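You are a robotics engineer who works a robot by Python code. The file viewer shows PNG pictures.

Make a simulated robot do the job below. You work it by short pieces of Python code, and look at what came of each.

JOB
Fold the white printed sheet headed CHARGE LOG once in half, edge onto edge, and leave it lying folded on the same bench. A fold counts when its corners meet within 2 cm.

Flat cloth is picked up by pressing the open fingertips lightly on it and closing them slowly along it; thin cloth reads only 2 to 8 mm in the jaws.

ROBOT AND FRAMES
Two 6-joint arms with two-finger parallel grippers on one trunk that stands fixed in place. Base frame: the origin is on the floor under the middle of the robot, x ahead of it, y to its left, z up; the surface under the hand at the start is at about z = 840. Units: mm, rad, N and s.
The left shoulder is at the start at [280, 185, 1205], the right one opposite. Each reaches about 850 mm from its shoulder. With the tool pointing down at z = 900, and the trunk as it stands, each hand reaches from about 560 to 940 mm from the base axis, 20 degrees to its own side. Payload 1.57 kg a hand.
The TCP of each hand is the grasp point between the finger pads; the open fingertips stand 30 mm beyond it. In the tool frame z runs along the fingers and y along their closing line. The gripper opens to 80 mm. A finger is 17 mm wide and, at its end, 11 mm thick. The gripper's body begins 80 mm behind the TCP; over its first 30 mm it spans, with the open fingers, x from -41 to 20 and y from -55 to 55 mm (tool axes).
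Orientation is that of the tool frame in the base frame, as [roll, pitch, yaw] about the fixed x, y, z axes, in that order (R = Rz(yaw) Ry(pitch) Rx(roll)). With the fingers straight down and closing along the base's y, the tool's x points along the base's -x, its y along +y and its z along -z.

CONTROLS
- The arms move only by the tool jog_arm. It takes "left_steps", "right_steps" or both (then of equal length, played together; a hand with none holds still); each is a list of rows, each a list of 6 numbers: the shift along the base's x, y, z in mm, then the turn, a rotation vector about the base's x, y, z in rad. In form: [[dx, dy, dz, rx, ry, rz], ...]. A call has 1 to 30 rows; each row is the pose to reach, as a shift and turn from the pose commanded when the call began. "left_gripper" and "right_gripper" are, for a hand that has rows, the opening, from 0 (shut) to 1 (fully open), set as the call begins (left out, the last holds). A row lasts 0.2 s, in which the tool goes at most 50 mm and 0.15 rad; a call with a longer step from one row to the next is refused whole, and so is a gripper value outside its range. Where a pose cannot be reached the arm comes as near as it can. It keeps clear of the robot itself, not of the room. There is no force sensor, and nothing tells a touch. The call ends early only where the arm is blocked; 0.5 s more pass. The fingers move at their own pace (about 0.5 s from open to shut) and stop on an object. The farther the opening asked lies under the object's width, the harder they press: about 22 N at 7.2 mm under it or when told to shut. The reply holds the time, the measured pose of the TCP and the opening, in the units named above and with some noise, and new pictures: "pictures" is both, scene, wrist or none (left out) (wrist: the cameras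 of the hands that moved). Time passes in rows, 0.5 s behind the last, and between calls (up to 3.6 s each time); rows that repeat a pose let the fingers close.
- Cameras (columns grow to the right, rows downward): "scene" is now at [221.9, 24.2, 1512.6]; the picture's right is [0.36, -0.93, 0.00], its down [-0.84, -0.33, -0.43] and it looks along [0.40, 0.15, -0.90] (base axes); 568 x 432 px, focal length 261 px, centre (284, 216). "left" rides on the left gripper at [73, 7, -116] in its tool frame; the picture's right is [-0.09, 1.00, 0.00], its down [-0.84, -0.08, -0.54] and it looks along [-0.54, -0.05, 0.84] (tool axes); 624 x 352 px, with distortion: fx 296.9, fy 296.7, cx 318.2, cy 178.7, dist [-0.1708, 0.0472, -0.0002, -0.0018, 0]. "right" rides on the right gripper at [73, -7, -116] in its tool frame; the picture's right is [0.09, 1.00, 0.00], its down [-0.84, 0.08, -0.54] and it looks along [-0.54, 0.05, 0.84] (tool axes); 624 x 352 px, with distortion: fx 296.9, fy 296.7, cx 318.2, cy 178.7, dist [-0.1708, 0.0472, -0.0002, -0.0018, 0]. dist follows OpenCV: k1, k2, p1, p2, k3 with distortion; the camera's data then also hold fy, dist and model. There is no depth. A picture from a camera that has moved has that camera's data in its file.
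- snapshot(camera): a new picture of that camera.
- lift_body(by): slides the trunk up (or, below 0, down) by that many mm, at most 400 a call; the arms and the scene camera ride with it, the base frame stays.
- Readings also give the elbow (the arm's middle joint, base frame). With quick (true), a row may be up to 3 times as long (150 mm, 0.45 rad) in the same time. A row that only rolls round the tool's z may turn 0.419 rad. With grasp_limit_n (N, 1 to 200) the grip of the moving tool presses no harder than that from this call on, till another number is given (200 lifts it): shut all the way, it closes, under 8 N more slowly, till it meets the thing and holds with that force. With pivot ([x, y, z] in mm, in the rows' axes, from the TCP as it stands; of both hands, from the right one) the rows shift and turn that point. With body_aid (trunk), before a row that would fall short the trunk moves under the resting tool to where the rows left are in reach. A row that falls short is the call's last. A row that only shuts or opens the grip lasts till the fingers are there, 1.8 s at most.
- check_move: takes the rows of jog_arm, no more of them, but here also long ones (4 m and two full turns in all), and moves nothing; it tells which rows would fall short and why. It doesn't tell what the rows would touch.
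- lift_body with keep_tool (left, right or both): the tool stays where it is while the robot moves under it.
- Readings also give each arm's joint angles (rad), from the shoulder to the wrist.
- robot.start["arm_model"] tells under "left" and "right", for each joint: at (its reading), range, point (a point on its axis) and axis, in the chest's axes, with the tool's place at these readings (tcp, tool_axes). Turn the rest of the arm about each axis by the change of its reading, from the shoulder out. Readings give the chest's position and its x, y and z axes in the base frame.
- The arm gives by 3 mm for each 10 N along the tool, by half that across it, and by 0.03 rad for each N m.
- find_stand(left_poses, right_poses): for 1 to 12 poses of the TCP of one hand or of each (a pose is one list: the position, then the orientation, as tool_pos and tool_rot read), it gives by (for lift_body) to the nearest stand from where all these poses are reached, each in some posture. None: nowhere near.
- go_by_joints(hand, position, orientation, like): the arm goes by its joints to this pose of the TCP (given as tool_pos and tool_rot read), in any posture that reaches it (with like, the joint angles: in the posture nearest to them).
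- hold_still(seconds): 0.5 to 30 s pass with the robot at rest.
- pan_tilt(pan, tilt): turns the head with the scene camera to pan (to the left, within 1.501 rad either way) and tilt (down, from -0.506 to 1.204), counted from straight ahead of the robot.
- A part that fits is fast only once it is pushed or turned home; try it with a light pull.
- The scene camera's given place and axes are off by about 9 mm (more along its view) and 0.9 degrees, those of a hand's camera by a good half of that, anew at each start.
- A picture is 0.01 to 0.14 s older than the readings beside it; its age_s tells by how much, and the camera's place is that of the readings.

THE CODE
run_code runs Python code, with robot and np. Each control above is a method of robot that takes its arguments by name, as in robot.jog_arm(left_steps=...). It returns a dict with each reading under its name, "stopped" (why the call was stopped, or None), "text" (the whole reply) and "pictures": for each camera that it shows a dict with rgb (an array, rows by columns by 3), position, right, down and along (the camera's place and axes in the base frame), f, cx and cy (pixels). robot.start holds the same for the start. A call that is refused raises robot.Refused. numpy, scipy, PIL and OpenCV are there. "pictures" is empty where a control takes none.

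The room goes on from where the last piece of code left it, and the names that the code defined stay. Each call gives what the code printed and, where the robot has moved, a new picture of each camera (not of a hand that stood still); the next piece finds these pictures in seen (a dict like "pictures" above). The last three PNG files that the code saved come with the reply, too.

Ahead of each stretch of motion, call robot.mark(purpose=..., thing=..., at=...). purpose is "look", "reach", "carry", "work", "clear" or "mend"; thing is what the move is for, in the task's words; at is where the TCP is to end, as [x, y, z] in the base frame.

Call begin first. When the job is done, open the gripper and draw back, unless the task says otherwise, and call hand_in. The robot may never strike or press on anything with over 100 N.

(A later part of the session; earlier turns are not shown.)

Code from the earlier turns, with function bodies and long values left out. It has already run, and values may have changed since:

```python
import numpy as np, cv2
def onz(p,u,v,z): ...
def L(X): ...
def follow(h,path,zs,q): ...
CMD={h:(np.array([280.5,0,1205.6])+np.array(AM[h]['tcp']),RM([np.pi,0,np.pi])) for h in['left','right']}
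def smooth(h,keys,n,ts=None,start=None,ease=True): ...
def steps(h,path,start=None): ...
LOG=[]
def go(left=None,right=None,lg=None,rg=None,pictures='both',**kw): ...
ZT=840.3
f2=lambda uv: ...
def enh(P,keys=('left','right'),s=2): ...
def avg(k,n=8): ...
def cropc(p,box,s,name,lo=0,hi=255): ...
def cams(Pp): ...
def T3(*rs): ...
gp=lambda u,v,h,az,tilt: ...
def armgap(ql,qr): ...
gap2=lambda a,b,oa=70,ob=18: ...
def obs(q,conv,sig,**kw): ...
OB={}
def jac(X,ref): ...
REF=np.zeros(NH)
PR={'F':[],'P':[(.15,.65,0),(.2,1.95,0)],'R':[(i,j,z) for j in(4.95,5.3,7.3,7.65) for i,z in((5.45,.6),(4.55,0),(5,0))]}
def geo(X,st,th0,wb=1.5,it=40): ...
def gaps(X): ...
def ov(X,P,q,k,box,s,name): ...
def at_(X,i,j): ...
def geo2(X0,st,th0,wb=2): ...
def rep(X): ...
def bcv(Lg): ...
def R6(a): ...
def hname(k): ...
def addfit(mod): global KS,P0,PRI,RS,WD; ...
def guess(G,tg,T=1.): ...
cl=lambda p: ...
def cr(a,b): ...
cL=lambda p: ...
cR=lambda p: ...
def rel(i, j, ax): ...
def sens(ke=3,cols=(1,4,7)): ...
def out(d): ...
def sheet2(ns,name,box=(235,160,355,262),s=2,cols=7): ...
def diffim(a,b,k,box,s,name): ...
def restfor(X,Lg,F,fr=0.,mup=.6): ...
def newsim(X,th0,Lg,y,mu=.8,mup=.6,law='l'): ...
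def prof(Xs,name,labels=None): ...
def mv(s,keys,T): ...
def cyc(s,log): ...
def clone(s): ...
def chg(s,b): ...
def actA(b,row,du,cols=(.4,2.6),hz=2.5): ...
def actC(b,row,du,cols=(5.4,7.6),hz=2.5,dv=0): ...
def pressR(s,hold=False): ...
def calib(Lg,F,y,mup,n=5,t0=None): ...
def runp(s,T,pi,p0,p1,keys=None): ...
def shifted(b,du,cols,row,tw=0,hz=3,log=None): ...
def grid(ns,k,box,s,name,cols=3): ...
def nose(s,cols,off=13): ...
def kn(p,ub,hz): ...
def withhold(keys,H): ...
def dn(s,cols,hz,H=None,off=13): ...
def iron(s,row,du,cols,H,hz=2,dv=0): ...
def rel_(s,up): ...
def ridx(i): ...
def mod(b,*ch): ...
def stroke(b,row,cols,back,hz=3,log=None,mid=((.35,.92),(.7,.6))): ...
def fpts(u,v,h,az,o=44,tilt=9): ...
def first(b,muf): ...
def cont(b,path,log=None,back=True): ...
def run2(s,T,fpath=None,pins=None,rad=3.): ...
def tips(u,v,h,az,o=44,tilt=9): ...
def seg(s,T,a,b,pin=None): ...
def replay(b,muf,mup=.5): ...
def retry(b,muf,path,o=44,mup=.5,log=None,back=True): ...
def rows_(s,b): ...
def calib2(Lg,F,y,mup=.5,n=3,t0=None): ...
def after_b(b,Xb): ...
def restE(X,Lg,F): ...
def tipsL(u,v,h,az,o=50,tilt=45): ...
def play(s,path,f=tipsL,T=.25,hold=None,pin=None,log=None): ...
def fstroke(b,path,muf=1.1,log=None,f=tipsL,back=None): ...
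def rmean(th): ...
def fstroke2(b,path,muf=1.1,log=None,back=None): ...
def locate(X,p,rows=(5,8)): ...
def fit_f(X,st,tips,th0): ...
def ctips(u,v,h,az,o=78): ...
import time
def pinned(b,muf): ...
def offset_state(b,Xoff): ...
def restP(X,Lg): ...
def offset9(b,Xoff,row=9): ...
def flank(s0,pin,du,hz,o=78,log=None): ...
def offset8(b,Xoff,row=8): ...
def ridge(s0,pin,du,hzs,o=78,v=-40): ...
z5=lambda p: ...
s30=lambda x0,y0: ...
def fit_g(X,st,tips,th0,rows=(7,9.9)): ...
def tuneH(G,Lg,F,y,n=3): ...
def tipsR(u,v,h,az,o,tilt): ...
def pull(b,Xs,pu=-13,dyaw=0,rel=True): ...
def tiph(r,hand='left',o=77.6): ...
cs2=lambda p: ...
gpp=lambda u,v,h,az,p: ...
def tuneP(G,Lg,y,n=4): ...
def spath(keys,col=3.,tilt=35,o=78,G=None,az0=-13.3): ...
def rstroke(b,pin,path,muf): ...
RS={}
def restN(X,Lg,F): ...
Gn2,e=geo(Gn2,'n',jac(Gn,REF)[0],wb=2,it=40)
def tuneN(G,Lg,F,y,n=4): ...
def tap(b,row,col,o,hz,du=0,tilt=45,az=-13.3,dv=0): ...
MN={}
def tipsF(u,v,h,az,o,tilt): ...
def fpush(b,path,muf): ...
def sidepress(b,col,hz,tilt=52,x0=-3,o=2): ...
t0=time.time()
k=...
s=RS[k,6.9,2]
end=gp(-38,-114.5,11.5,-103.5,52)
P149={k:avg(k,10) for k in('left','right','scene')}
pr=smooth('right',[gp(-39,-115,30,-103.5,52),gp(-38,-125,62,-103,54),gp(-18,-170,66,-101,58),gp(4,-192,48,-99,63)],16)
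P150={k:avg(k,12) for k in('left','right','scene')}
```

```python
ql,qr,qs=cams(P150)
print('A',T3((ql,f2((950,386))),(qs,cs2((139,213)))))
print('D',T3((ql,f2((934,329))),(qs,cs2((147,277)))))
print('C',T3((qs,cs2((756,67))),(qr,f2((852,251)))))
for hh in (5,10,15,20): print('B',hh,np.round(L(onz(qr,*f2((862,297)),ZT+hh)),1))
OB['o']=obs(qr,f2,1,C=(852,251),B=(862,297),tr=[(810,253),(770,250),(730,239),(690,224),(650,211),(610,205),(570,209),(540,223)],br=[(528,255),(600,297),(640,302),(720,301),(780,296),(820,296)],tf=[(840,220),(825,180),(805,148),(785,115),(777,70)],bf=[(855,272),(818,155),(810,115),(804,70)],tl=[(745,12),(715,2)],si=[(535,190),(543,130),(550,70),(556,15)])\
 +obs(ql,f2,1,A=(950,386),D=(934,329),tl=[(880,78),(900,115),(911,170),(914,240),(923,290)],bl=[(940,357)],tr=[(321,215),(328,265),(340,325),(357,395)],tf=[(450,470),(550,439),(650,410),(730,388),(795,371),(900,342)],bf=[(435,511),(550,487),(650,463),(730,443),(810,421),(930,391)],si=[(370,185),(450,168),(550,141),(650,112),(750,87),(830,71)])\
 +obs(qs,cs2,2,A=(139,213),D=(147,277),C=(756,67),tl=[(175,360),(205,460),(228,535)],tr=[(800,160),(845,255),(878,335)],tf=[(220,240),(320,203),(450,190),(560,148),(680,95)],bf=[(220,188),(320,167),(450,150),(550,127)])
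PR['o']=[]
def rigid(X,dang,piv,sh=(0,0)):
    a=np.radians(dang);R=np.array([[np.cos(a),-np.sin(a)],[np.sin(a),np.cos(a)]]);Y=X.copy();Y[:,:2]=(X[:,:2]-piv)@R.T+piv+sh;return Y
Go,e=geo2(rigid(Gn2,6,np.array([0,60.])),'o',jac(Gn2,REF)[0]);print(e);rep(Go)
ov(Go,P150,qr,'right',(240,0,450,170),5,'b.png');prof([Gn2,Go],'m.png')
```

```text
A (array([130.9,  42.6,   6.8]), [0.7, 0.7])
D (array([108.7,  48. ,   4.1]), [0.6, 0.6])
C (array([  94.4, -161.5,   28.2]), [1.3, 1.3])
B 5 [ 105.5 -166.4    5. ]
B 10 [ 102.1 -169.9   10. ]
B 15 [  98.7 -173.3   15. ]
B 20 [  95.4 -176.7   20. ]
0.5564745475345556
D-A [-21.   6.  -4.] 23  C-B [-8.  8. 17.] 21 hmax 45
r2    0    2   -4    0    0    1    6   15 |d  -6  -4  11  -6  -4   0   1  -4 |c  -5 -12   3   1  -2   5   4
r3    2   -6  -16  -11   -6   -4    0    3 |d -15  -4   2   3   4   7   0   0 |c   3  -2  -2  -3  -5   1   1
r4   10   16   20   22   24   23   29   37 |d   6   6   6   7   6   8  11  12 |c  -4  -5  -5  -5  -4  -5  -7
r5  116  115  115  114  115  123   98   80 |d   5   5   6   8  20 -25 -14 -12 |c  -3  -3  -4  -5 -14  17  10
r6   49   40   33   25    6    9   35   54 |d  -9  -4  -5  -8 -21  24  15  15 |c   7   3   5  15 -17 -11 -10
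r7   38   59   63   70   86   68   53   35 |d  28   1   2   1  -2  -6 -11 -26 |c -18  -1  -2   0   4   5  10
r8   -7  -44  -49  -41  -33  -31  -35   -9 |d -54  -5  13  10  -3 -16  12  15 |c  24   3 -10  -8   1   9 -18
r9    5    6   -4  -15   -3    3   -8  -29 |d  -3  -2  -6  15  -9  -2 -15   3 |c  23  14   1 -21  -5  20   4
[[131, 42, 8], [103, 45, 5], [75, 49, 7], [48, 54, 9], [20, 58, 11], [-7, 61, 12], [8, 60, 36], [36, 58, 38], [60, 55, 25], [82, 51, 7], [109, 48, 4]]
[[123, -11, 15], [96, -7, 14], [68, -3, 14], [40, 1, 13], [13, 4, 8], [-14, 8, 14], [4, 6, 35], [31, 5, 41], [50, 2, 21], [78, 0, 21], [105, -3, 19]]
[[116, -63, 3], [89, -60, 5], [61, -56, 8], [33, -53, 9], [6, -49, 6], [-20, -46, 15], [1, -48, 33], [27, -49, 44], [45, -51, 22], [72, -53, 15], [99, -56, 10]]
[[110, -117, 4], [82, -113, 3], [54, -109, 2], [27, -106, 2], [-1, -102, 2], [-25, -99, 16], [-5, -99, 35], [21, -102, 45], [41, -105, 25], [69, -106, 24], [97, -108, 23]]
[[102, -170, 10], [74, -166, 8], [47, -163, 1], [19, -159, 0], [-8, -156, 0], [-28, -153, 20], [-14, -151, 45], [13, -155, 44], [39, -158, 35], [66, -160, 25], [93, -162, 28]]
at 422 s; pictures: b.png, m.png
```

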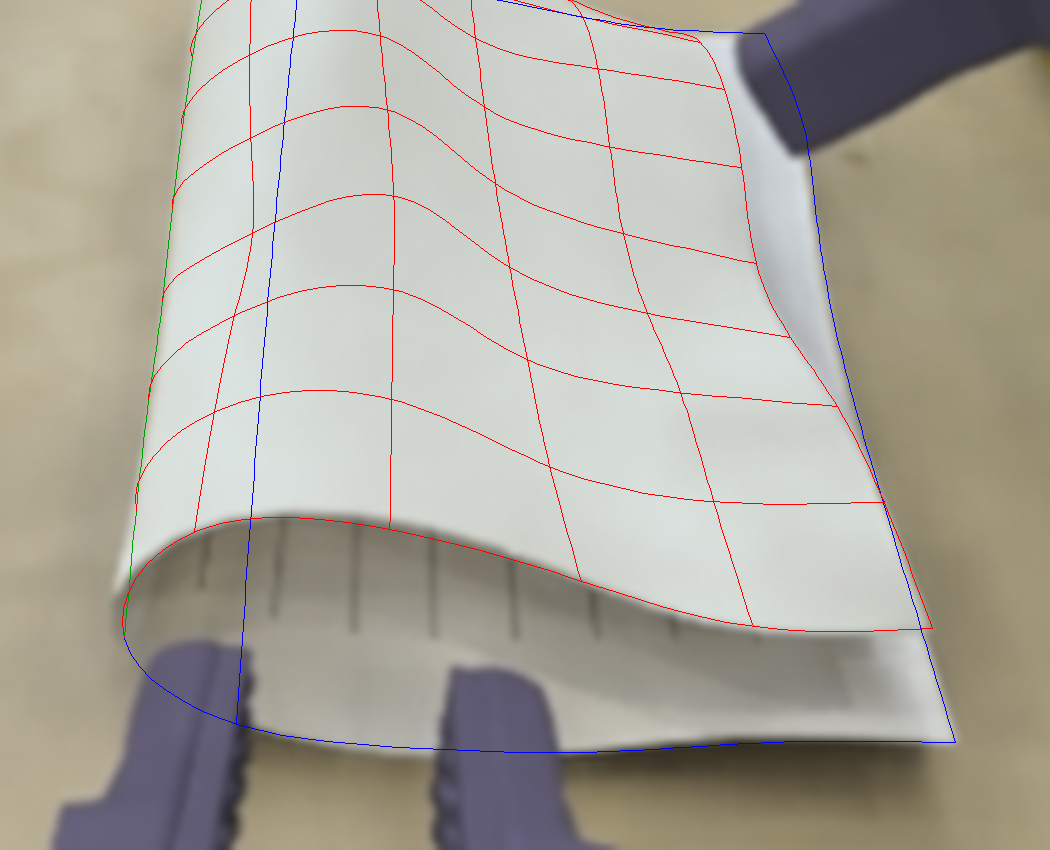

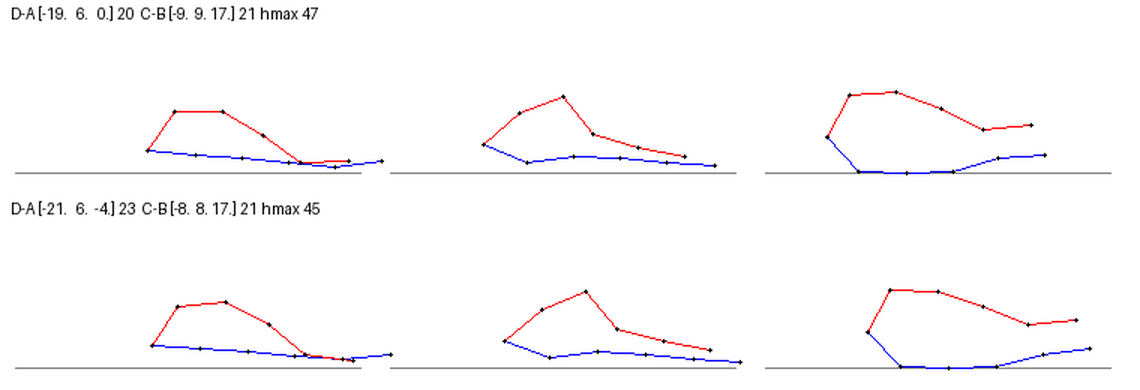

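```python
PR['o']=[(9.99,0,7.5),(0,0,6),(1,0,3),(9,0,6)];Go2,e=geo(Go,'o',jac(Go,REF)[0],wb=2,it=40);print(e,gaps(Go2))
t0=time.time();MO=tuneN(Go2,95,.08,68);MO.mu=.6
def fpush2(b,path,muf,H,pi):
    s=clone(b);s.muf=muf;p0=s.X[pi].copy();p1=p0.copy();p1[:,2]=0;pin=(pi,p1)
    run2(s,.2,None,lambda x:(pi,p0+(p1-p0)*x));lg=[];play(s,path,f=tipsF,pin=pin,log=lg,hold=H,T=.18);s.Xe=s.X.copy();s.te=s.prev.copy();s.lg=lg
    u,v,h,az,o,tl=path[-1];play(s,[path[-1],(u-20,v+3,h+10,az,o,tl),(u-55,v+8,h+14,az,o,tl)],f=tipsF,pin=pin,T=.15,hold=H);run2(s,.5);return s
HO=tipsR(34,-150,9.5,-97.8,21,68);PI4=np.array([9*3+8,9*2+8,9*3+7,9*2+7])
K5=[(-42,0,2,0),(-32,0,2,0),(-26,0,11,0),(-17,0,18,0),(-5,0,21,0),(4,0,19,-1),(10,0,13,-2),(13,0,8,-2)]
for col in(3.3,):
  for muf in(.7,1.):
    s=fpush2(MO,spath(K5,col,35,78,Go2,-7.8),muf,HO,PI4);RS['K5',col,muf]=s
    print('K5',col,muf,'held',gaps(s.Xe),np.degrees(s.te[ridx(4)]).round(),'\n       free',gaps(s.X),rows_(s,MO))
print(time.time()-t0)
s=RS['K5',3.3,1.];prof(s.lg+[s.X],'m.png')
```

```text
0.6595420897801971 D-A [-21.   4.   1.] 21  C-B [-9.  8. 18.] 21 hmax 45
95 0.08 68 D-A [-20.   4.  -3.] 21  C-B [-9.  8. 17.] 21 hmax 44 [[130.0, 42.0, 4.0], [102.0, -169.0, 12.0], [-8.0, 62.0, 5.0], [-20.0, -45.0, 11.0], [-28.0, -153.0, 19.0]] [3, -4, 18, 101, 25, 56, -35, -6]
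K5 3.3 0.7 held D-A [-4.  5.  2.] 6  C-B [10.  9.  8.] 16 hmax 38 [ 9. 16. 21. 28. 36. 44. 47. 51.] 
       free D-A [-20.   4.  -2.] 20  C-B [-9.  8. 19.] 23 hmax 44 
K5 3.3 1.0 held D-A [-2.  1.  4.] 5  C-B [8. 6. 8.] 13 hmax 39 [15. 21. 26. 31. 37. 43. 45. 46.] 
       free D-A [-20.   4.  -2.] 20  C-B [-9.  8. 19.] 22 hmax 44 
38.092424631118774
at 422 s; pictures: m.png
```

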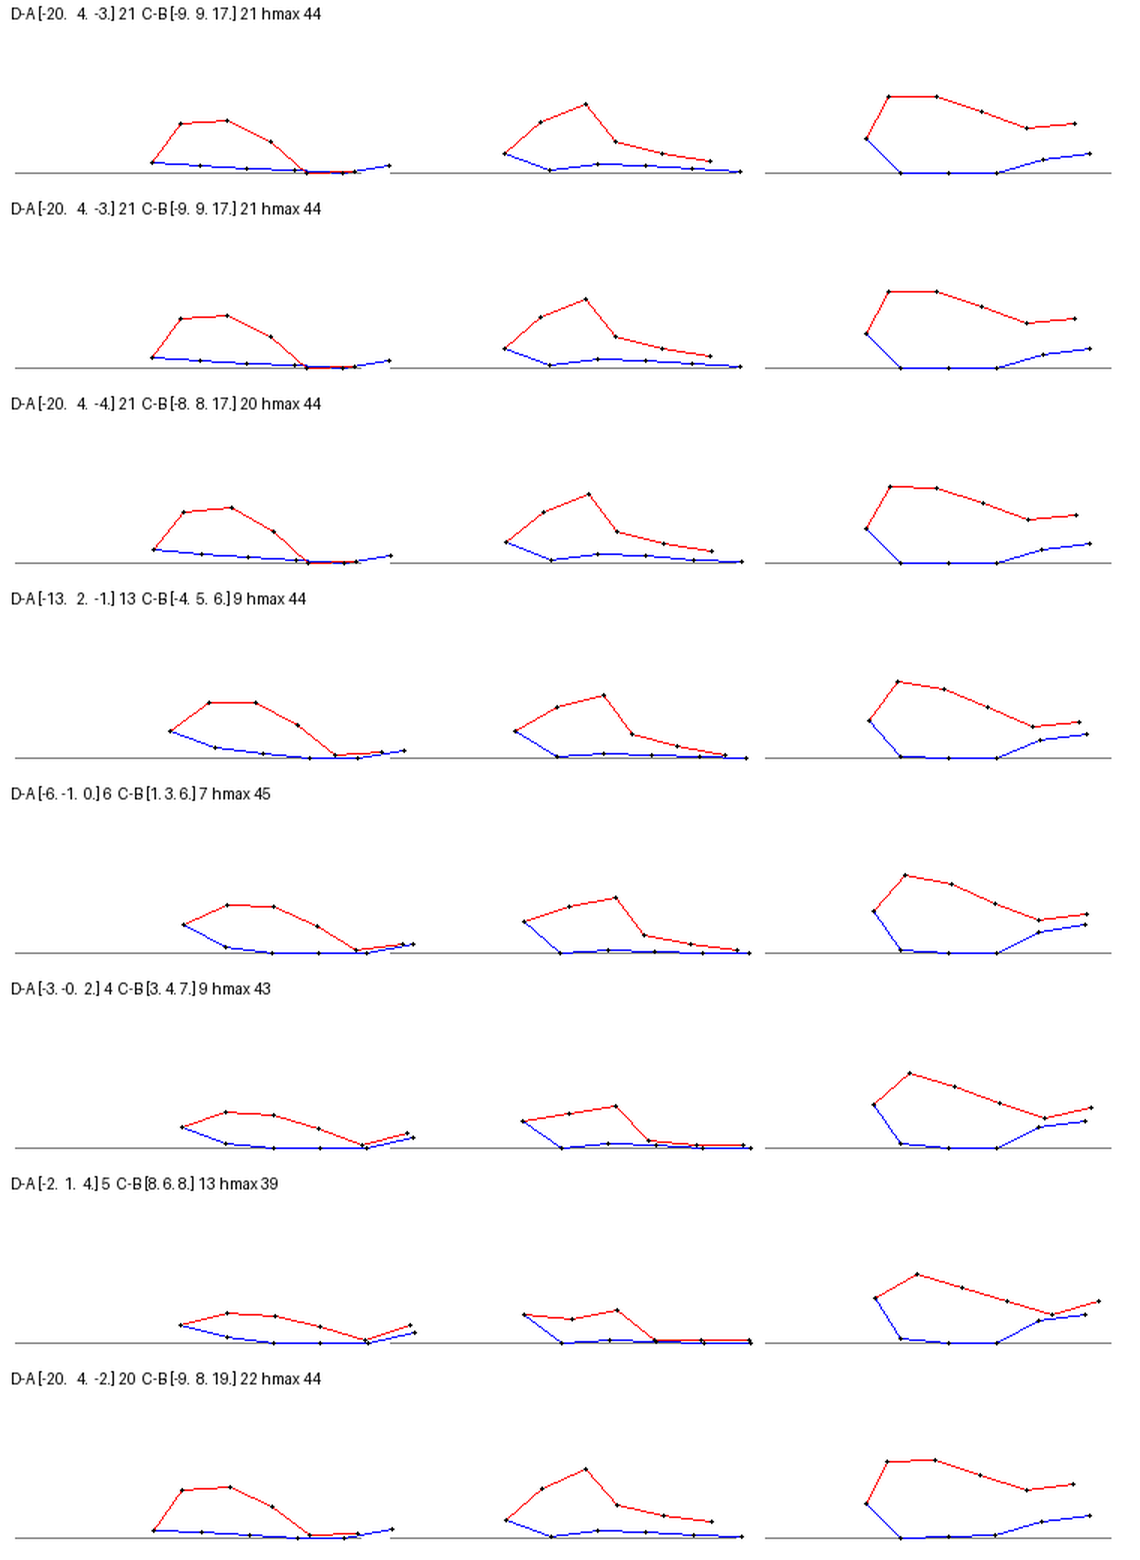

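```python
pin3=gp(22,-149.3,5.6,-97.8,68);holdL=gp(102,-59,5.4,-9,45)
qr0=np.array(LOG[-1]['right_joint angles']);ql0=np.array(LOG[-1]['left_joint angles'])
qL=follow('left',smooth('left',[holdL],6),1274.5,ql0)[-1];print('left',qL)
for tl in (5,12,20):
    tgt=gp(12,-34,66,-10,tl)
    pr=smooth('right',[pin3],5)+smooth('right',[gp(21,-172,19,-97.8,68),gp(14,-186,55,-92,58),gp(0,-140,88,-60,32),gp(6,-70,84,-25,tl+4),tgt,gp(26,-36,16,-10,tl)],30,start=pin3)
    qq=follow('right',pr,1274.5,qr0)
    print(tl,'ik',round(max(e for q,e in qq),3),np.round(qq[-1][0],2),'gap',[round(gap2(holdL,p,78,70)) for p in pr[5::3]+pr[-1:]],'arm',round(min(armgap(qL[0],q) for q,e in qq)))
print([ (np.round(j['range'],2).tolist()) for j in robot.start['arm_model']['right']['joints']] if 'joints' in robot.start['arm_model']['right'] else robot.start['arm_model']['right'].keys())
```

```text
left (array([0.16, 1.57, 0.  , 0.93, 0.31, 1.39, 0.26]), np.float64(5.931651171218834e-13))
5 ik 0.0 [-0.8   1.18  0.    1.56  0.04  0.48  0.18] gap [57, 73, 80, 79, 77, 63, 34, 47, 64, 60, 47] arm 115
12 ik 0.0 [-0.79  1.25  0.    1.4   0.07  0.7   0.15] gap [57, 73, 80, 79, 77, 64, 28, 34, 51, 44, 28] arm 106
20 ik 0.0 [-0.77  1.35  0.    1.17  0.08  0.96  0.14] gap [56, 73, 80, 79, 77, 64, 25, 20, 34, 25, 4] arm 93
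dict_keys(['at', 'range', 'point', 'axis', 'slides', 'tcp', 'tool_axes'])
at 422 s; pictures: none, as the robot has not moved
```

```python
def rolled(b,Xo):
    s=clone(b);s.muf=.9;d=np.array([.991,-.136,0])
    bi=np.array([9+2,9+3,9+5,9+6,9*3+8]);b0=s.X[bi].copy();b1=b0.copy();b1[:,2]=0
    ti=np.array([81+2,81+3,81+5,81+6,90+2,90+6]);t0=s.X[ti].copy();base=np.vstack([b1[:4],b1[[0,3]]+d*27.94])+[0,0,1.5]
    idx=np.r_[bi,ti];land=base-d*14;end=base+d*Xo
    run2(s,.3,None,lambda x:(idx,np.vstack([b0+(b1-b0)*x,t0+(land-t0)*x])));run2(s,.4,None,lambda x:(idx,np.vstack([b1,land+(end-land)*x])))
    pin=(np.r_[bi[:4],ti],np.vstack([b1[:4],end]));run2(s,.3,None,lambda x:pin);return s,pin
def foot(s0,pin,col,keys,lift,tilt=48):
    s=clone(s0);a=np.radians(-7.8);d=np.array([np.cos(a),np.sin(a)]);O=at_(s.X,1,col)[:2]-d*3*27.94;z0=8.5*np.sin(np.radians(tilt))+1.3
    path=[(*(O+d*x),z+z0,-97.8,2,tilt) for x,z in keys];lg=[]
    bpin=(pin[0][:0],pin[1][:0])
    play(s,path[:lift+1],f=tipsR,pin=pin,T=.15,log=lg)
    if lift<len(path)-1: play(s,[path[lift]]+path[lift:],f=tipsR,T=.15,log=lg)
    s.Xe=s.X.copy();s.te=s.prev.copy();s.lg=lg;u,v,h=path[-1][:3]
    play(s,[path[-1],(u-8,v+1,h+15,-97.8,2,tilt),(u-20,v+3,75,-97.8,2,tilt)],f=tipsR,T=.2);run2(s,.6);return s
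t0=time.time();RO={}
for Xo in(5,20):
    RO[Xo]=s,pin=rolled(MO,Xo);print(Xo,gaps(s.X),[np.degrees(s.prev[ridx(i)])[[0,3,7]].round().tolist() for i in(3,4,5,6,7,8,9)],rows_(s,MO))
    x5=(at_(s.X,5,3)-at_(s.X,1,3))[0]+84;print('  ridge x',round(x5,1),'h',round(at_(s.X,5,3)[2],1))
    keys=[(x5-4,45),(x5-3,35),(max(x5,0)+1,28),(9,25),(15,21)]
    for lift in(2,4):
        f=foot(s,pin,3,keys,lift);RS['f',Xo,lift]=f;print('  lift',lift,np.degrees(f.te[ridx(4)]).round(),'free',gaps(f.X),rows_(f,MO))
print(time.time()-t0)
prof([RO[5][0].X,RS['f',5,4].Xe,RS['f',5,2].Xe,RO[20][0].X,RS['f',20,4].Xe,RS['f',20,2].Xe],'m.png')
```

```text
5 D-A [ 5. -1. -1.] 5  C-B [ 6. -1.  4.] 7 hmax 46 [[21.0, 10.0, 12.0], [36.0, 49.0, 60.0], [115.0, 115.0, 85.0], [26.0, 12.0, 49.0], [12.0, 46.0, 17.0], [-12.0, -41.0, -11.0], [-6.0, -23.0, -38.0]] 
  ridge x -10.1 h 36.4
  lift 2 [12. 19. 21. 23. 26. 28. 34. 42.] free D-A [-19.   6.  -2.] 20  C-B [-9.  9. 18.] 22 hmax 44 
  lift 4 [46. 51. 55. 56. 57. 59. 60. 64.] free D-A [-20.   6.  -3.] 21  C-B [-9.  9. 16.] 20 hmax 44 
20 D-A [19. -3.  0.] 19  C-B [21. -3.  4.] 21 hmax 63 [[35.0, 26.0, 28.0], [37.0, 51.0, 62.0], [104.0, 104.0, 75.0], [21.0, 7.0, 44.0], [9.0, 40.0, 12.0], [-15.0, -41.0, -17.0], [-14.0, -28.0, -40.0]] 
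  ridge x 12.7 h 57.6
  lift 2 [16. 23. 26. 30. 31. 31. 38. 47.] free D-A [-20.   6.  -4.] 21  C-B [-9.  9. 15.] 20 hmax 44 
  lift 4 [ 74.  88. 102. 108.  93.  83.  77.  73.] free D-A [-18.   5.  -3.] 19  C-B [-7.  8. 12.] 16 hmax 44  r4 [0, 8, 20, 23, 6, 0, 0, 0]
47.9263641834259
at 422 s; pictures: m.png
```

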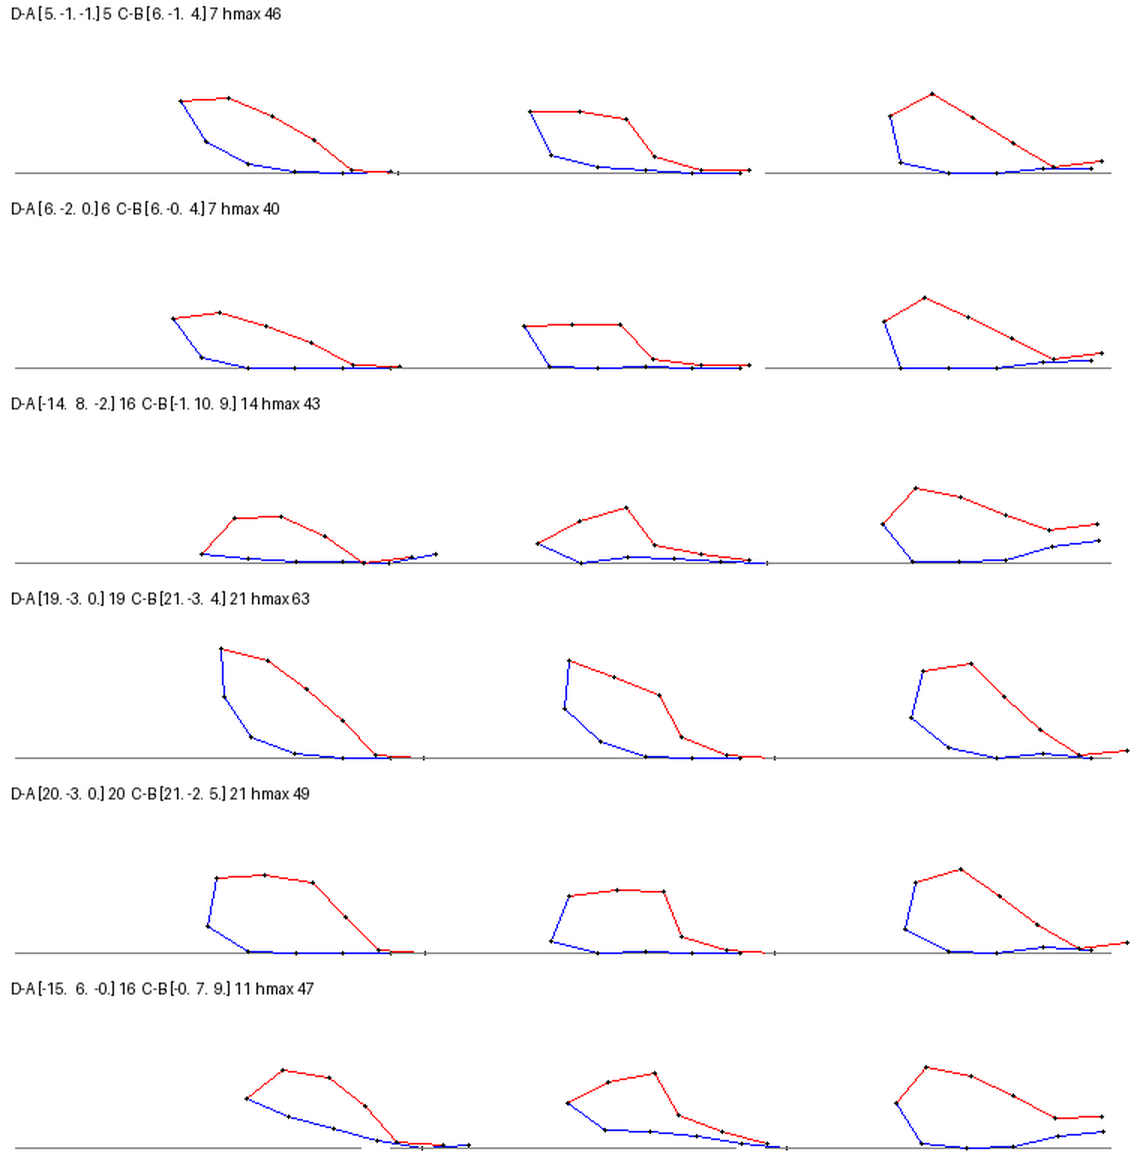

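```python
O4=at_(Go2,4,3.55)[:2];azS=-6.8;TL=38
def fp(x,z,y=0,dz=0,tl=None,O=None):
    tl=TL if tl is None else tl;O=O4 if O is None else O
    a=np.radians(azS);d=np.array([np.cos(a),np.sin(a)]);n=np.array([-d[1],d[0]]);t=np.radians(tl)
    p=O+d*(x+6-8.5*np.cos(t))+n*y;return gp(p[0],p[1],z+8.5*np.sin(t)+1.4,azS+dz,tl)
print(O4,at_(Go2,5,1.9),at_(Go2,5,5.2))
pin3=gp(28,-150,5.6,-97.8,68)
pr=smooth('right',[gp(24,-175,26,-98,67),gp(26.5,-158,19,-97.8,68),gp(27.8,-151,13,-97.8,68),pin3],14)
pl=smooth('left',[gp(30,-48,84,-11,42),fp(-36,58),fp(-44,25),fp(-41,5)],20);pr+=[pin3]*6
print(steps('left',pl),steps('right',pr),min(gap2(a,b,78,20) for a,b in zip(pl,pr)),[round(gap2(fp(x,z),pin3,78,16)) for x,z in((-20,16),(0,18),(12,10))])
qq=follow('left',pl,1274.5,np.array(LOG[-1]['left_joint angles']));print(qq[-1])
robot.mark(purpose='reach',thing='fold of the CHARGE LOG sheet',at=[float(x) for x in pl[-1][0]])
r=go(left=pl,right=pr,rg=0.2,pictures=None);print(tiph(r))
P151={k:avg(k,10) for k in('left','right','scene')}
enh(P151);cropc(P151['scene'],(240,165,340,250),10,'scene.png')
```

```text
[  7.62 -36.59] [-13.73  10.77  14.69] [-23.27 -77.78  15.8 ]
(np.float64(12.727952072681722), 0.02145706888839641) (np.float64(6.708993172884669), 0.010390042222196716) 56.74022106294595 [54, 52, 50]
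(array([0.01, 1.26, 0.  , 1.79, 0.57, 0.73, 0.07]), np.float64(1.4692057848143934e-13))
t 426.7 stopped None chest [280.4, -0.9, 1273.7]
left tip [-39.74 -30.53  11.59] err [ 0.03  0.25 -0.07] rot err mrad [ 4.58  1.24 -2.7 ] open 77.5 q [0.01, 1.265, 0.0, 1.787, 0.559, 0.74, 0.084]
right tip [  29.69 -144.41    8.33] err [ 0.75 -0.4   2.56] rot err mrad [ 5.89 -2.53 -3.46] open 16.3 q [-0.101, 1.943, 0.0, 0.405, 0.948, 1.637, 0.67]
[[-27.73, 12.65, 6.54], [-38.46, -75.29, 6.15]]
at 429 s; pictures: scene, right, left, left.png, right.png, scene.png
```

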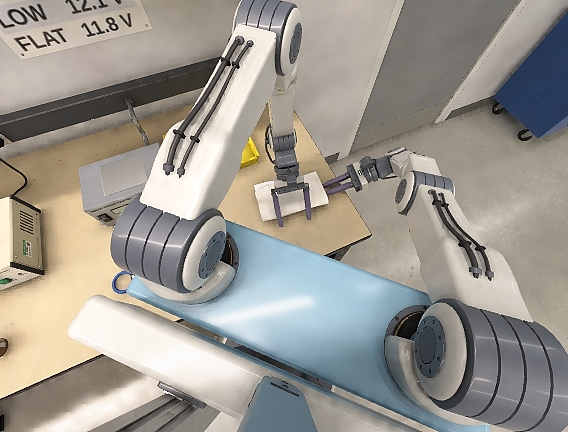

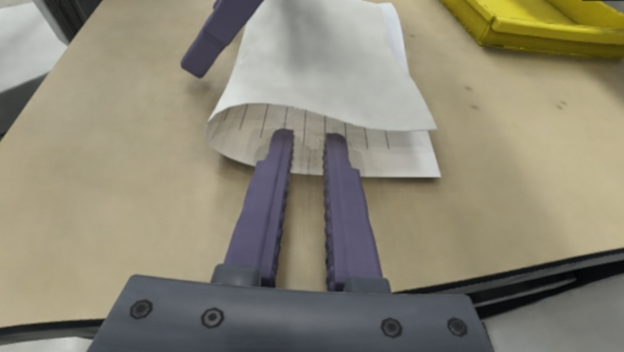

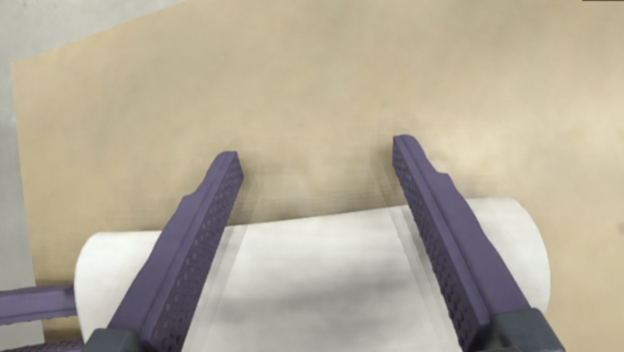

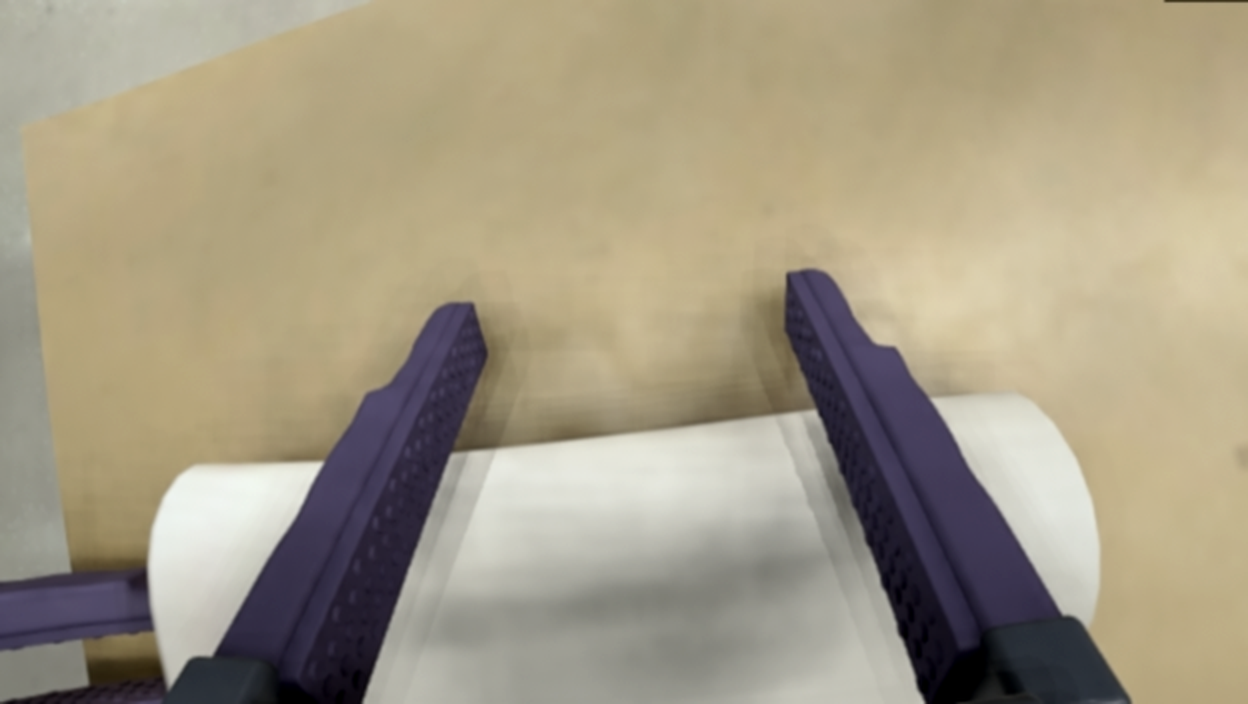

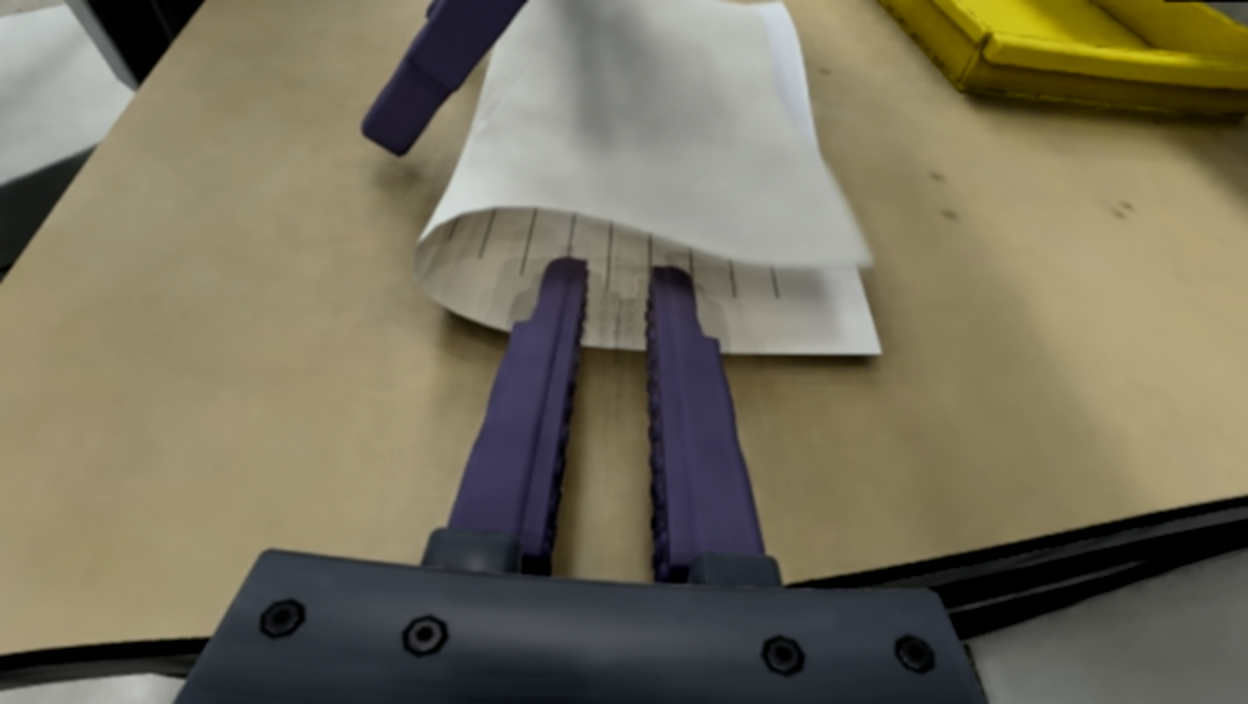

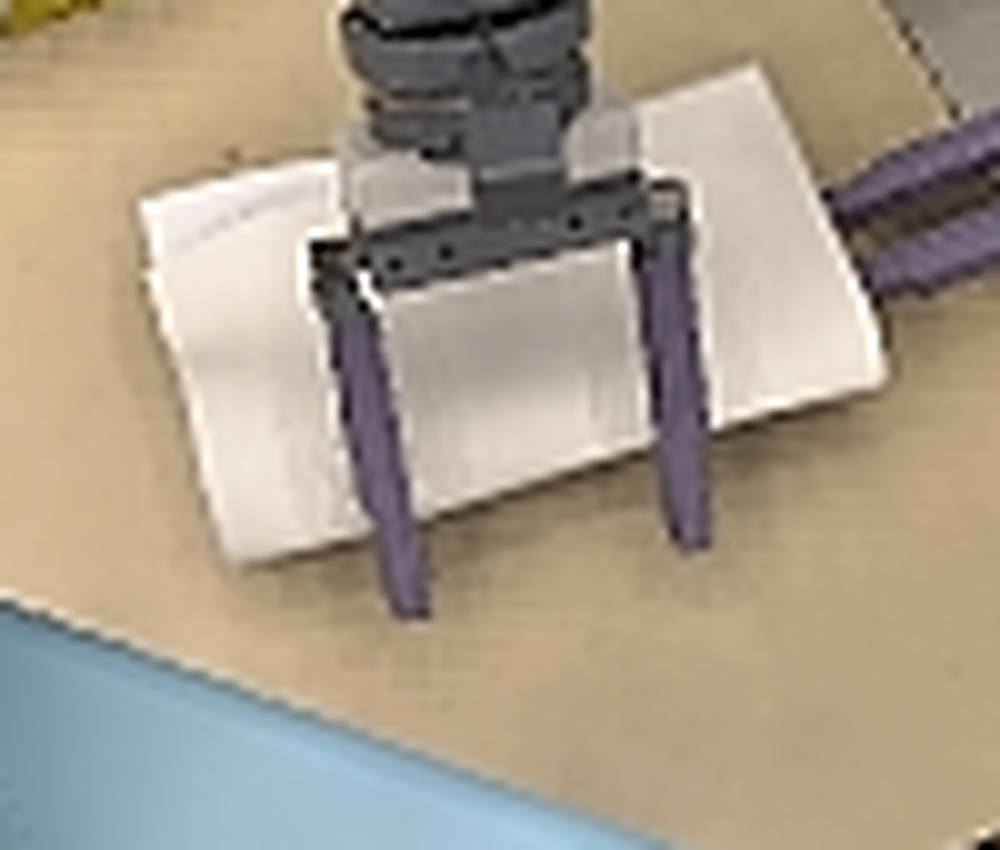

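```python
def tang(q,uv,hs=(5,15,25)): return np.round([L(onz(q,*uv,ZT+h)) for h in hs],1).tolist()
ql,qr,qs=cams(P151)
for nm,q,uv in(('L-left',ql,f2((800,411))),('L-right',ql,f2((470,451))),('S-left',qs,cs2((350,533))),('S-right',qs,cs2((630,443))),('R',qr,f2((463,150))),('R',qr,f2((482,85)))): print(nm,tang(q,uv))
OB['q']=obs(qr,f2,1,B=(881,354),C=(872,265),A=(782,2),tr=[(820,268),(770,265),(720,255),(670,240),(620,224),(570,212),(520,207),(480,209),(445,220)],br=[(415,270),(430,298),(470,320),(505,332),(610,348),(730,353),(800,354)],tf=[(855,220),(835,180),(800,135),(780,95),(770,50)],bf=[(870,315),(812,120),(806,75),(797,35)],si=[(440,200),(463,150),(482,85)])\
 +obs(ql,f2,1,tl=[(1040,405),(1070,445),(1092,500),(1100,560),(1095,610)],tr=[(172,483),(153,530),(149,590),(160,670)],si=[(250,463),(320,461),(470,451),(560,441),(650,431),(730,421),(800,411),(950,396)])\
 +obs(qs,cs2,2,A=(138,203),D=(143,272),C=(756,65),tl=[(175,360),(205,460),(228,535)],tr=[(800,160),(845,255),(878,335)],tf=[(220,228),(320,193),(680,92)],bf=[(220,180),(320,160)])
PR['q']=[(2,7.7,0.5),(3,7.7,0.5)]
Gq,e=geo2(Go2,'q',jac(Go2,REF)[0]);print(e);rep(Gq)
for j in(1.9,5.2): print(j,[np.round(at_(Gq,i,j),1).tolist() for i in(3,4,5,6,7)])
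```

```text
L-left [[-7.5, 6.8, 5.0], [-8.0, 4.8, 15.0], [-8.4, 2.7, 25.0]]
L-right [[-14.6, -82.0, 5.0], [-14.6, -78.4, 15.0], [-14.7, -74.8, 25.0]]
S-left [[-1.7, 20.3, 5.0], [-6.0, 21.7, 15.0], [-10.4, 23.2, 25.0]]
S-right [[-5.5, -73.5, 5.0], [-9.8, -70.8, 15.0], [-14.1, -68.1, 25.0]]
R [[-20.5, -75.9, 5.0], [-18.1, -90.0, 15.0], [-15.7, -104.1, 25.0]]
R [[-16.8, -31.1, 5.0], [-14.6, -48.7, 15.0], [-12.5, -66.4, 25.0]]
0.48813454533221484
D-A [-22.   7.  -2.] 23  C-B [-10.  10.  26.] 30 hmax 48
r2   -1    3   -5   -2   -2   -3    0    6 |d  -6  -5  11  -5  -4   1   2  -2 |c  -4 -12   3   2  -2   4   0
r3    0   -8  -18  -14  -10   -7   -3    0 |d -16  -5   1   3   4   7   3   6 |c   4  -1  -2  -3  -4   0  -3
r4    7   17   22   26   28   28   31   32 |d   9   8   8   8   7   7   8   8 |c  -6  -6  -6  -6  -4  -3  -5
r5  117  114  111  109  109  117   97   84 |d   4   5   5   7  19 -22 -12  -9 |c  -3  -3  -3  -4 -14  15   8
r6   38   28   25   19    3    6   31   48 |d  -9   0  -2  -4 -17  24  16  16 |c   7   1   3  12 -17 -11 -10
r7   42   69   72   76   89   71   56   37 |d  40   2   2   1  -2  -6 -11 -27 |c -26  -2  -2   0   4   6  10
r8   -1  -46  -52  -44  -35  -31  -34   -7 |d -64  -7  13  10   0 -16  13  16 |c  25   5 -11  -9  -1   9 -19
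r9    6    7   -6  -14   -5    5   -7  -32 |d  -6  -5  -2  14  -1  -4 -20   3 |c  24  18  -2 -18 -11  21   7
[[129, 43, 16], [102, 45, 7], [75, 49, 9], [47, 54, 12], [20, 58, 12], [-8, 61, 11], [6, 60, 35], [32, 58, 44], [59, 54, 36], [79, 53, 17], [107, 49, 14]]
[[123, -11, 17], [95, -7, 17], [68, -4, 16], [40, 0, 15], [13, 4, 8], [-14, 8, 13], [2, 7, 35], [27, 5, 47], [47, 4, 27], [75, 1, 30], [102, -1, 30]]
[[116, -63, 3], [88, -60, 6], [61, -56, 9], [33, -53, 10], [6, -49, 5], [-20, -46, 14], [0, -47, 34], [24, -49, 48], [43, -50, 27], [70, -52, 22], [98, -53, 18]]
[[110, -117, 4], [82, -113, 2], [54, -110, 3], [26, -106, 3], [-1, -102, 2], [-25, -99, 16], [-6, -99, 36], [19, -102, 48], [40, -104, 29], [68, -105, 29], [95, -106, 27]]
[[103, -170, 6], [75, -167, 2], [47, -163, 0], [20, -160, 0], [-8, -156, 2], [-29, -153, 20], [-16, -151, 44], [12, -155, 45], [39, -157, 38], [65, -159, 28], [92, -160, 32]]
1.9 [[40.3, 3.0, 14.8], [13.3, 7.0, 8.5], [-14.1, 10.3, 12.7], [2.3, 9.3, 35.3], [27.5, 7.8, 47.2]]
5.2 [[29.1, -84.9, 5.9], [1.7, -81.0, 2.7], [-23.1, -78.0, 15.0], [-0.5, -79.1, 31.0], [21.4, -80.6, 48.1]]
at 429 s; pictures: none, as the robot has not moved
```

```python
pl=smooth('left',[fp(-36,3),fp(-32.5,4),fp(-27.5,10),fp(-20,15.5)],10)
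print(steps('left',pl))
robot.mark(purpose='work',thing='fold of the CHARGE LOG sheet',at=[float(x) for x in fp(11,10)[0]])
r=go(left=pl,pictures=None);print(tiph(r))
P152={k:avg(k,10) for k in('left','right','scene')}
enh(P152);cropc(P152['scene'],(240,165,340,250),10,'scene.png')
```

```text
(np.float64(3.418004633583866), 0.0)
t 431.6 stopped None chest [280.4, -0.9, 1273.7]
left tip [-19.43 -34.91  20.09] err [-0.52 -1.64 -2.07] rot err mrad [ 4.58  1.24 -2.7 ] open 77.5 q [0.038, 1.25, 0.0, 1.74, 0.501, 0.796, 0.124]
right tip [  29.69 -144.41    8.33] err [ 0.75 -0.4   2.56] rot err mrad [ 5.89 -2.53 -3.46] open 16.5 q [-0.101, 1.943, 0.0, 0.405, 0.948, 1.637, 0.67]
[[-7.43, 8.28, 15.04], [-18.16, -79.67, 14.65]]
at 434 s; pictures: scene, left, left.png, right.png, scene.png
```

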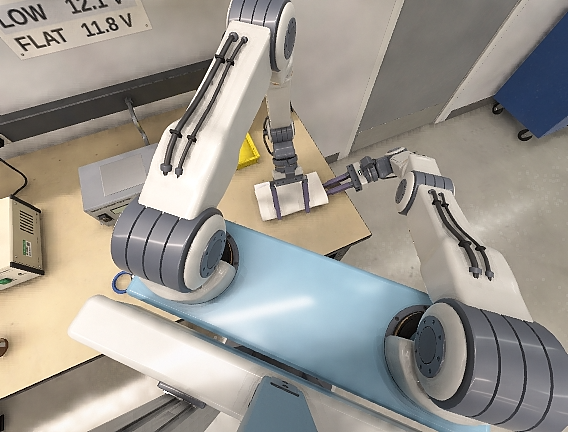

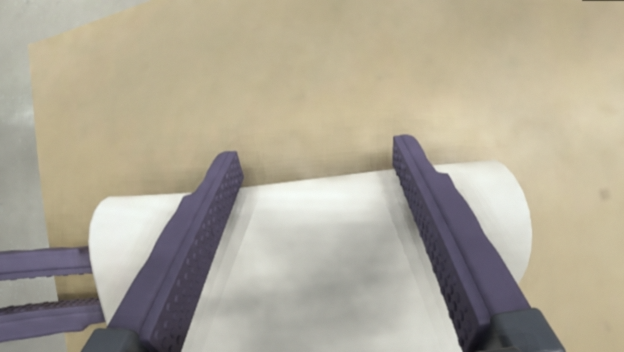

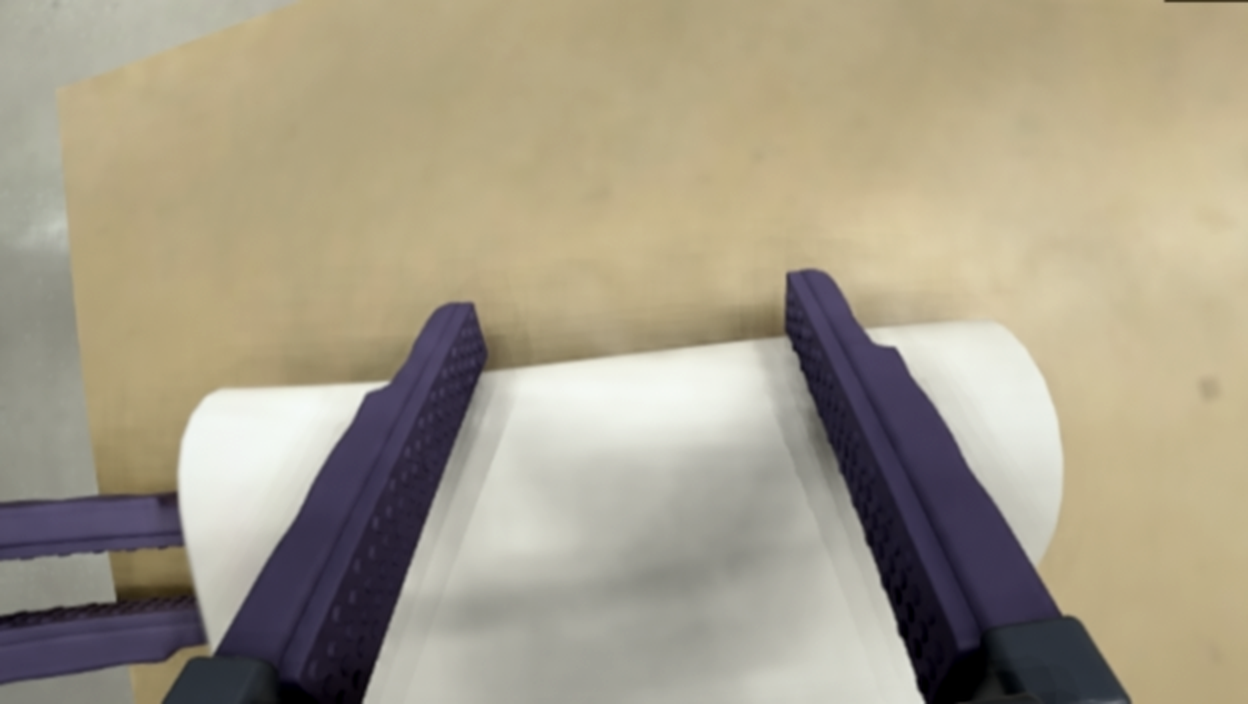

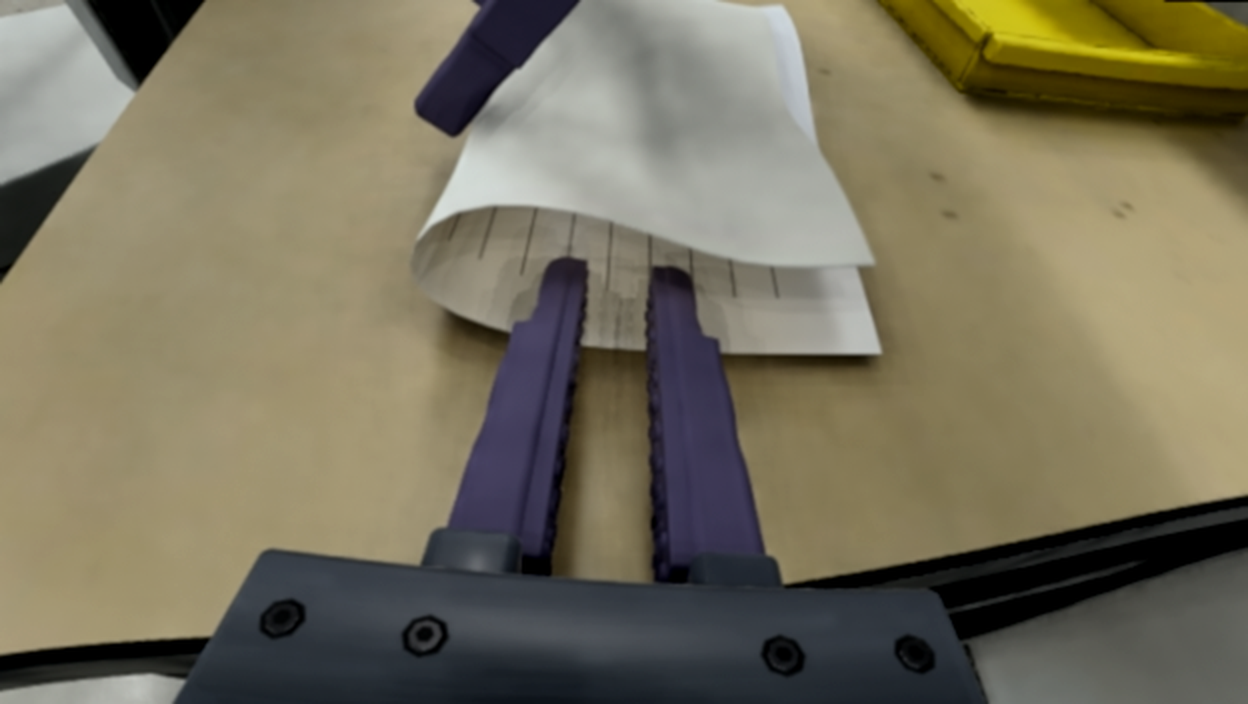

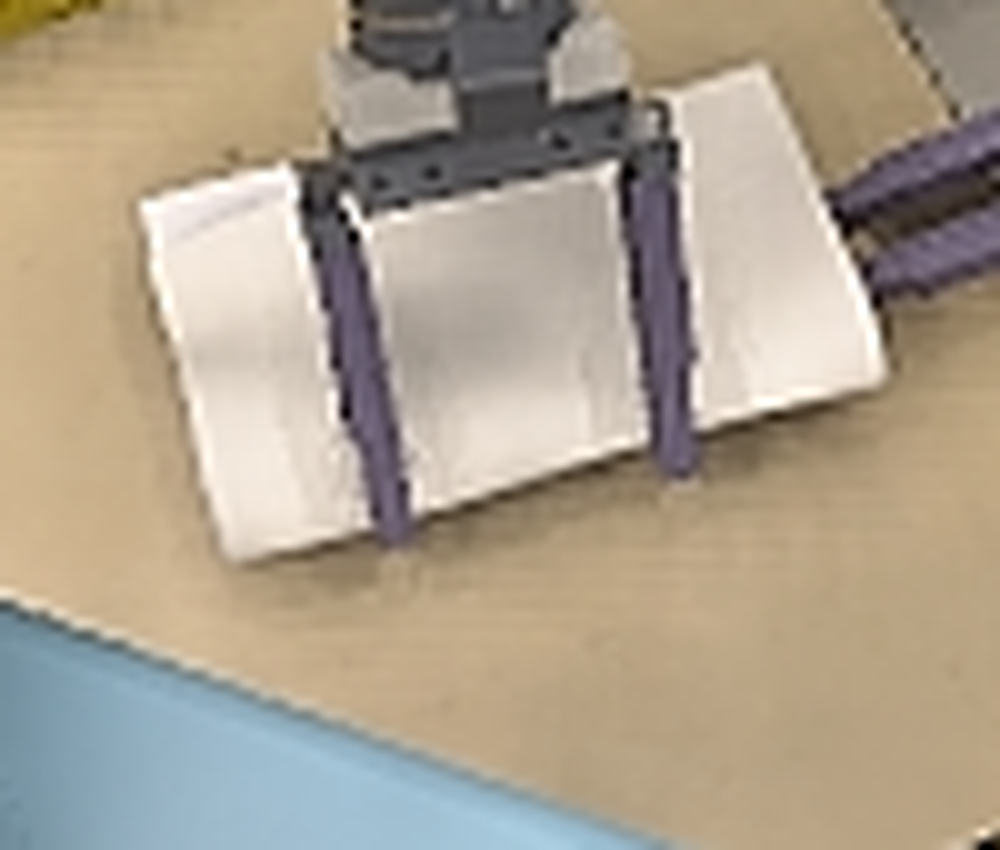

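```python
pl=smooth('left',[fp(-29,13,tl=32),fp(-35,5,tl=24),fp(-30,3.2,tl=22),fp(-23.5,3.2,tl=22)],11)
print(steps('left',pl),min(gap2(a,pin3,78,16) for a in pl));qq=follow('left',pl,1274.5,np.array(LOG[-1]['left_joint angles']));print(qq[-1],armgap(qq[-1][0],LOG[-1]['right_joint angles']))
robot.mark(purpose='mend',thing='fold of the CHARGE LOG sheet',at=[float(x) for x in pl[-1][0]])
r=go(left=pl,pictures=None);print(tiph(r))
P153={k:avg(k,10) for k in('left','right','scene')}
enh(P153);cropc(P153['scene'],(240,165,340,250),10,'scene.png')
```

```text
(np.float64(6.227954528207088), 0.03566571194646509) 54.58037283083959
(array([-0.06,  1.15,  0.  ,  2.  ,  0.71,  0.38, -0.01]), np.float64(1.7331523436424762e-13)) 295.18953856423195
t 436.8 stopped None chest [280.4, -0.9, 1273.7]
left tip [-23.12 -30.52   8.33] err [0.25 2.11 0.6 ] rot err mrad [ 8.26 -5.98 -0.83] open 77.5 q [-0.066, 1.147, 0.0, 2.002, 0.691, 0.377, 0.01]
right tip [  29.69 -144.41    8.33] err [ 0.75 -0.4   2.56] rot err mrad [ 5.89 -2.53 -3.46] open 16.5 q [-0.101, 1.943, 0.0, 0.405, 0.948, 1.637, 0.67]
[[-10.0, 12.55, 5.58], [-20.56, -75.41, 4.79]]
at 439 s; pictures: scene, left, left.png, right.png, scene.png
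```

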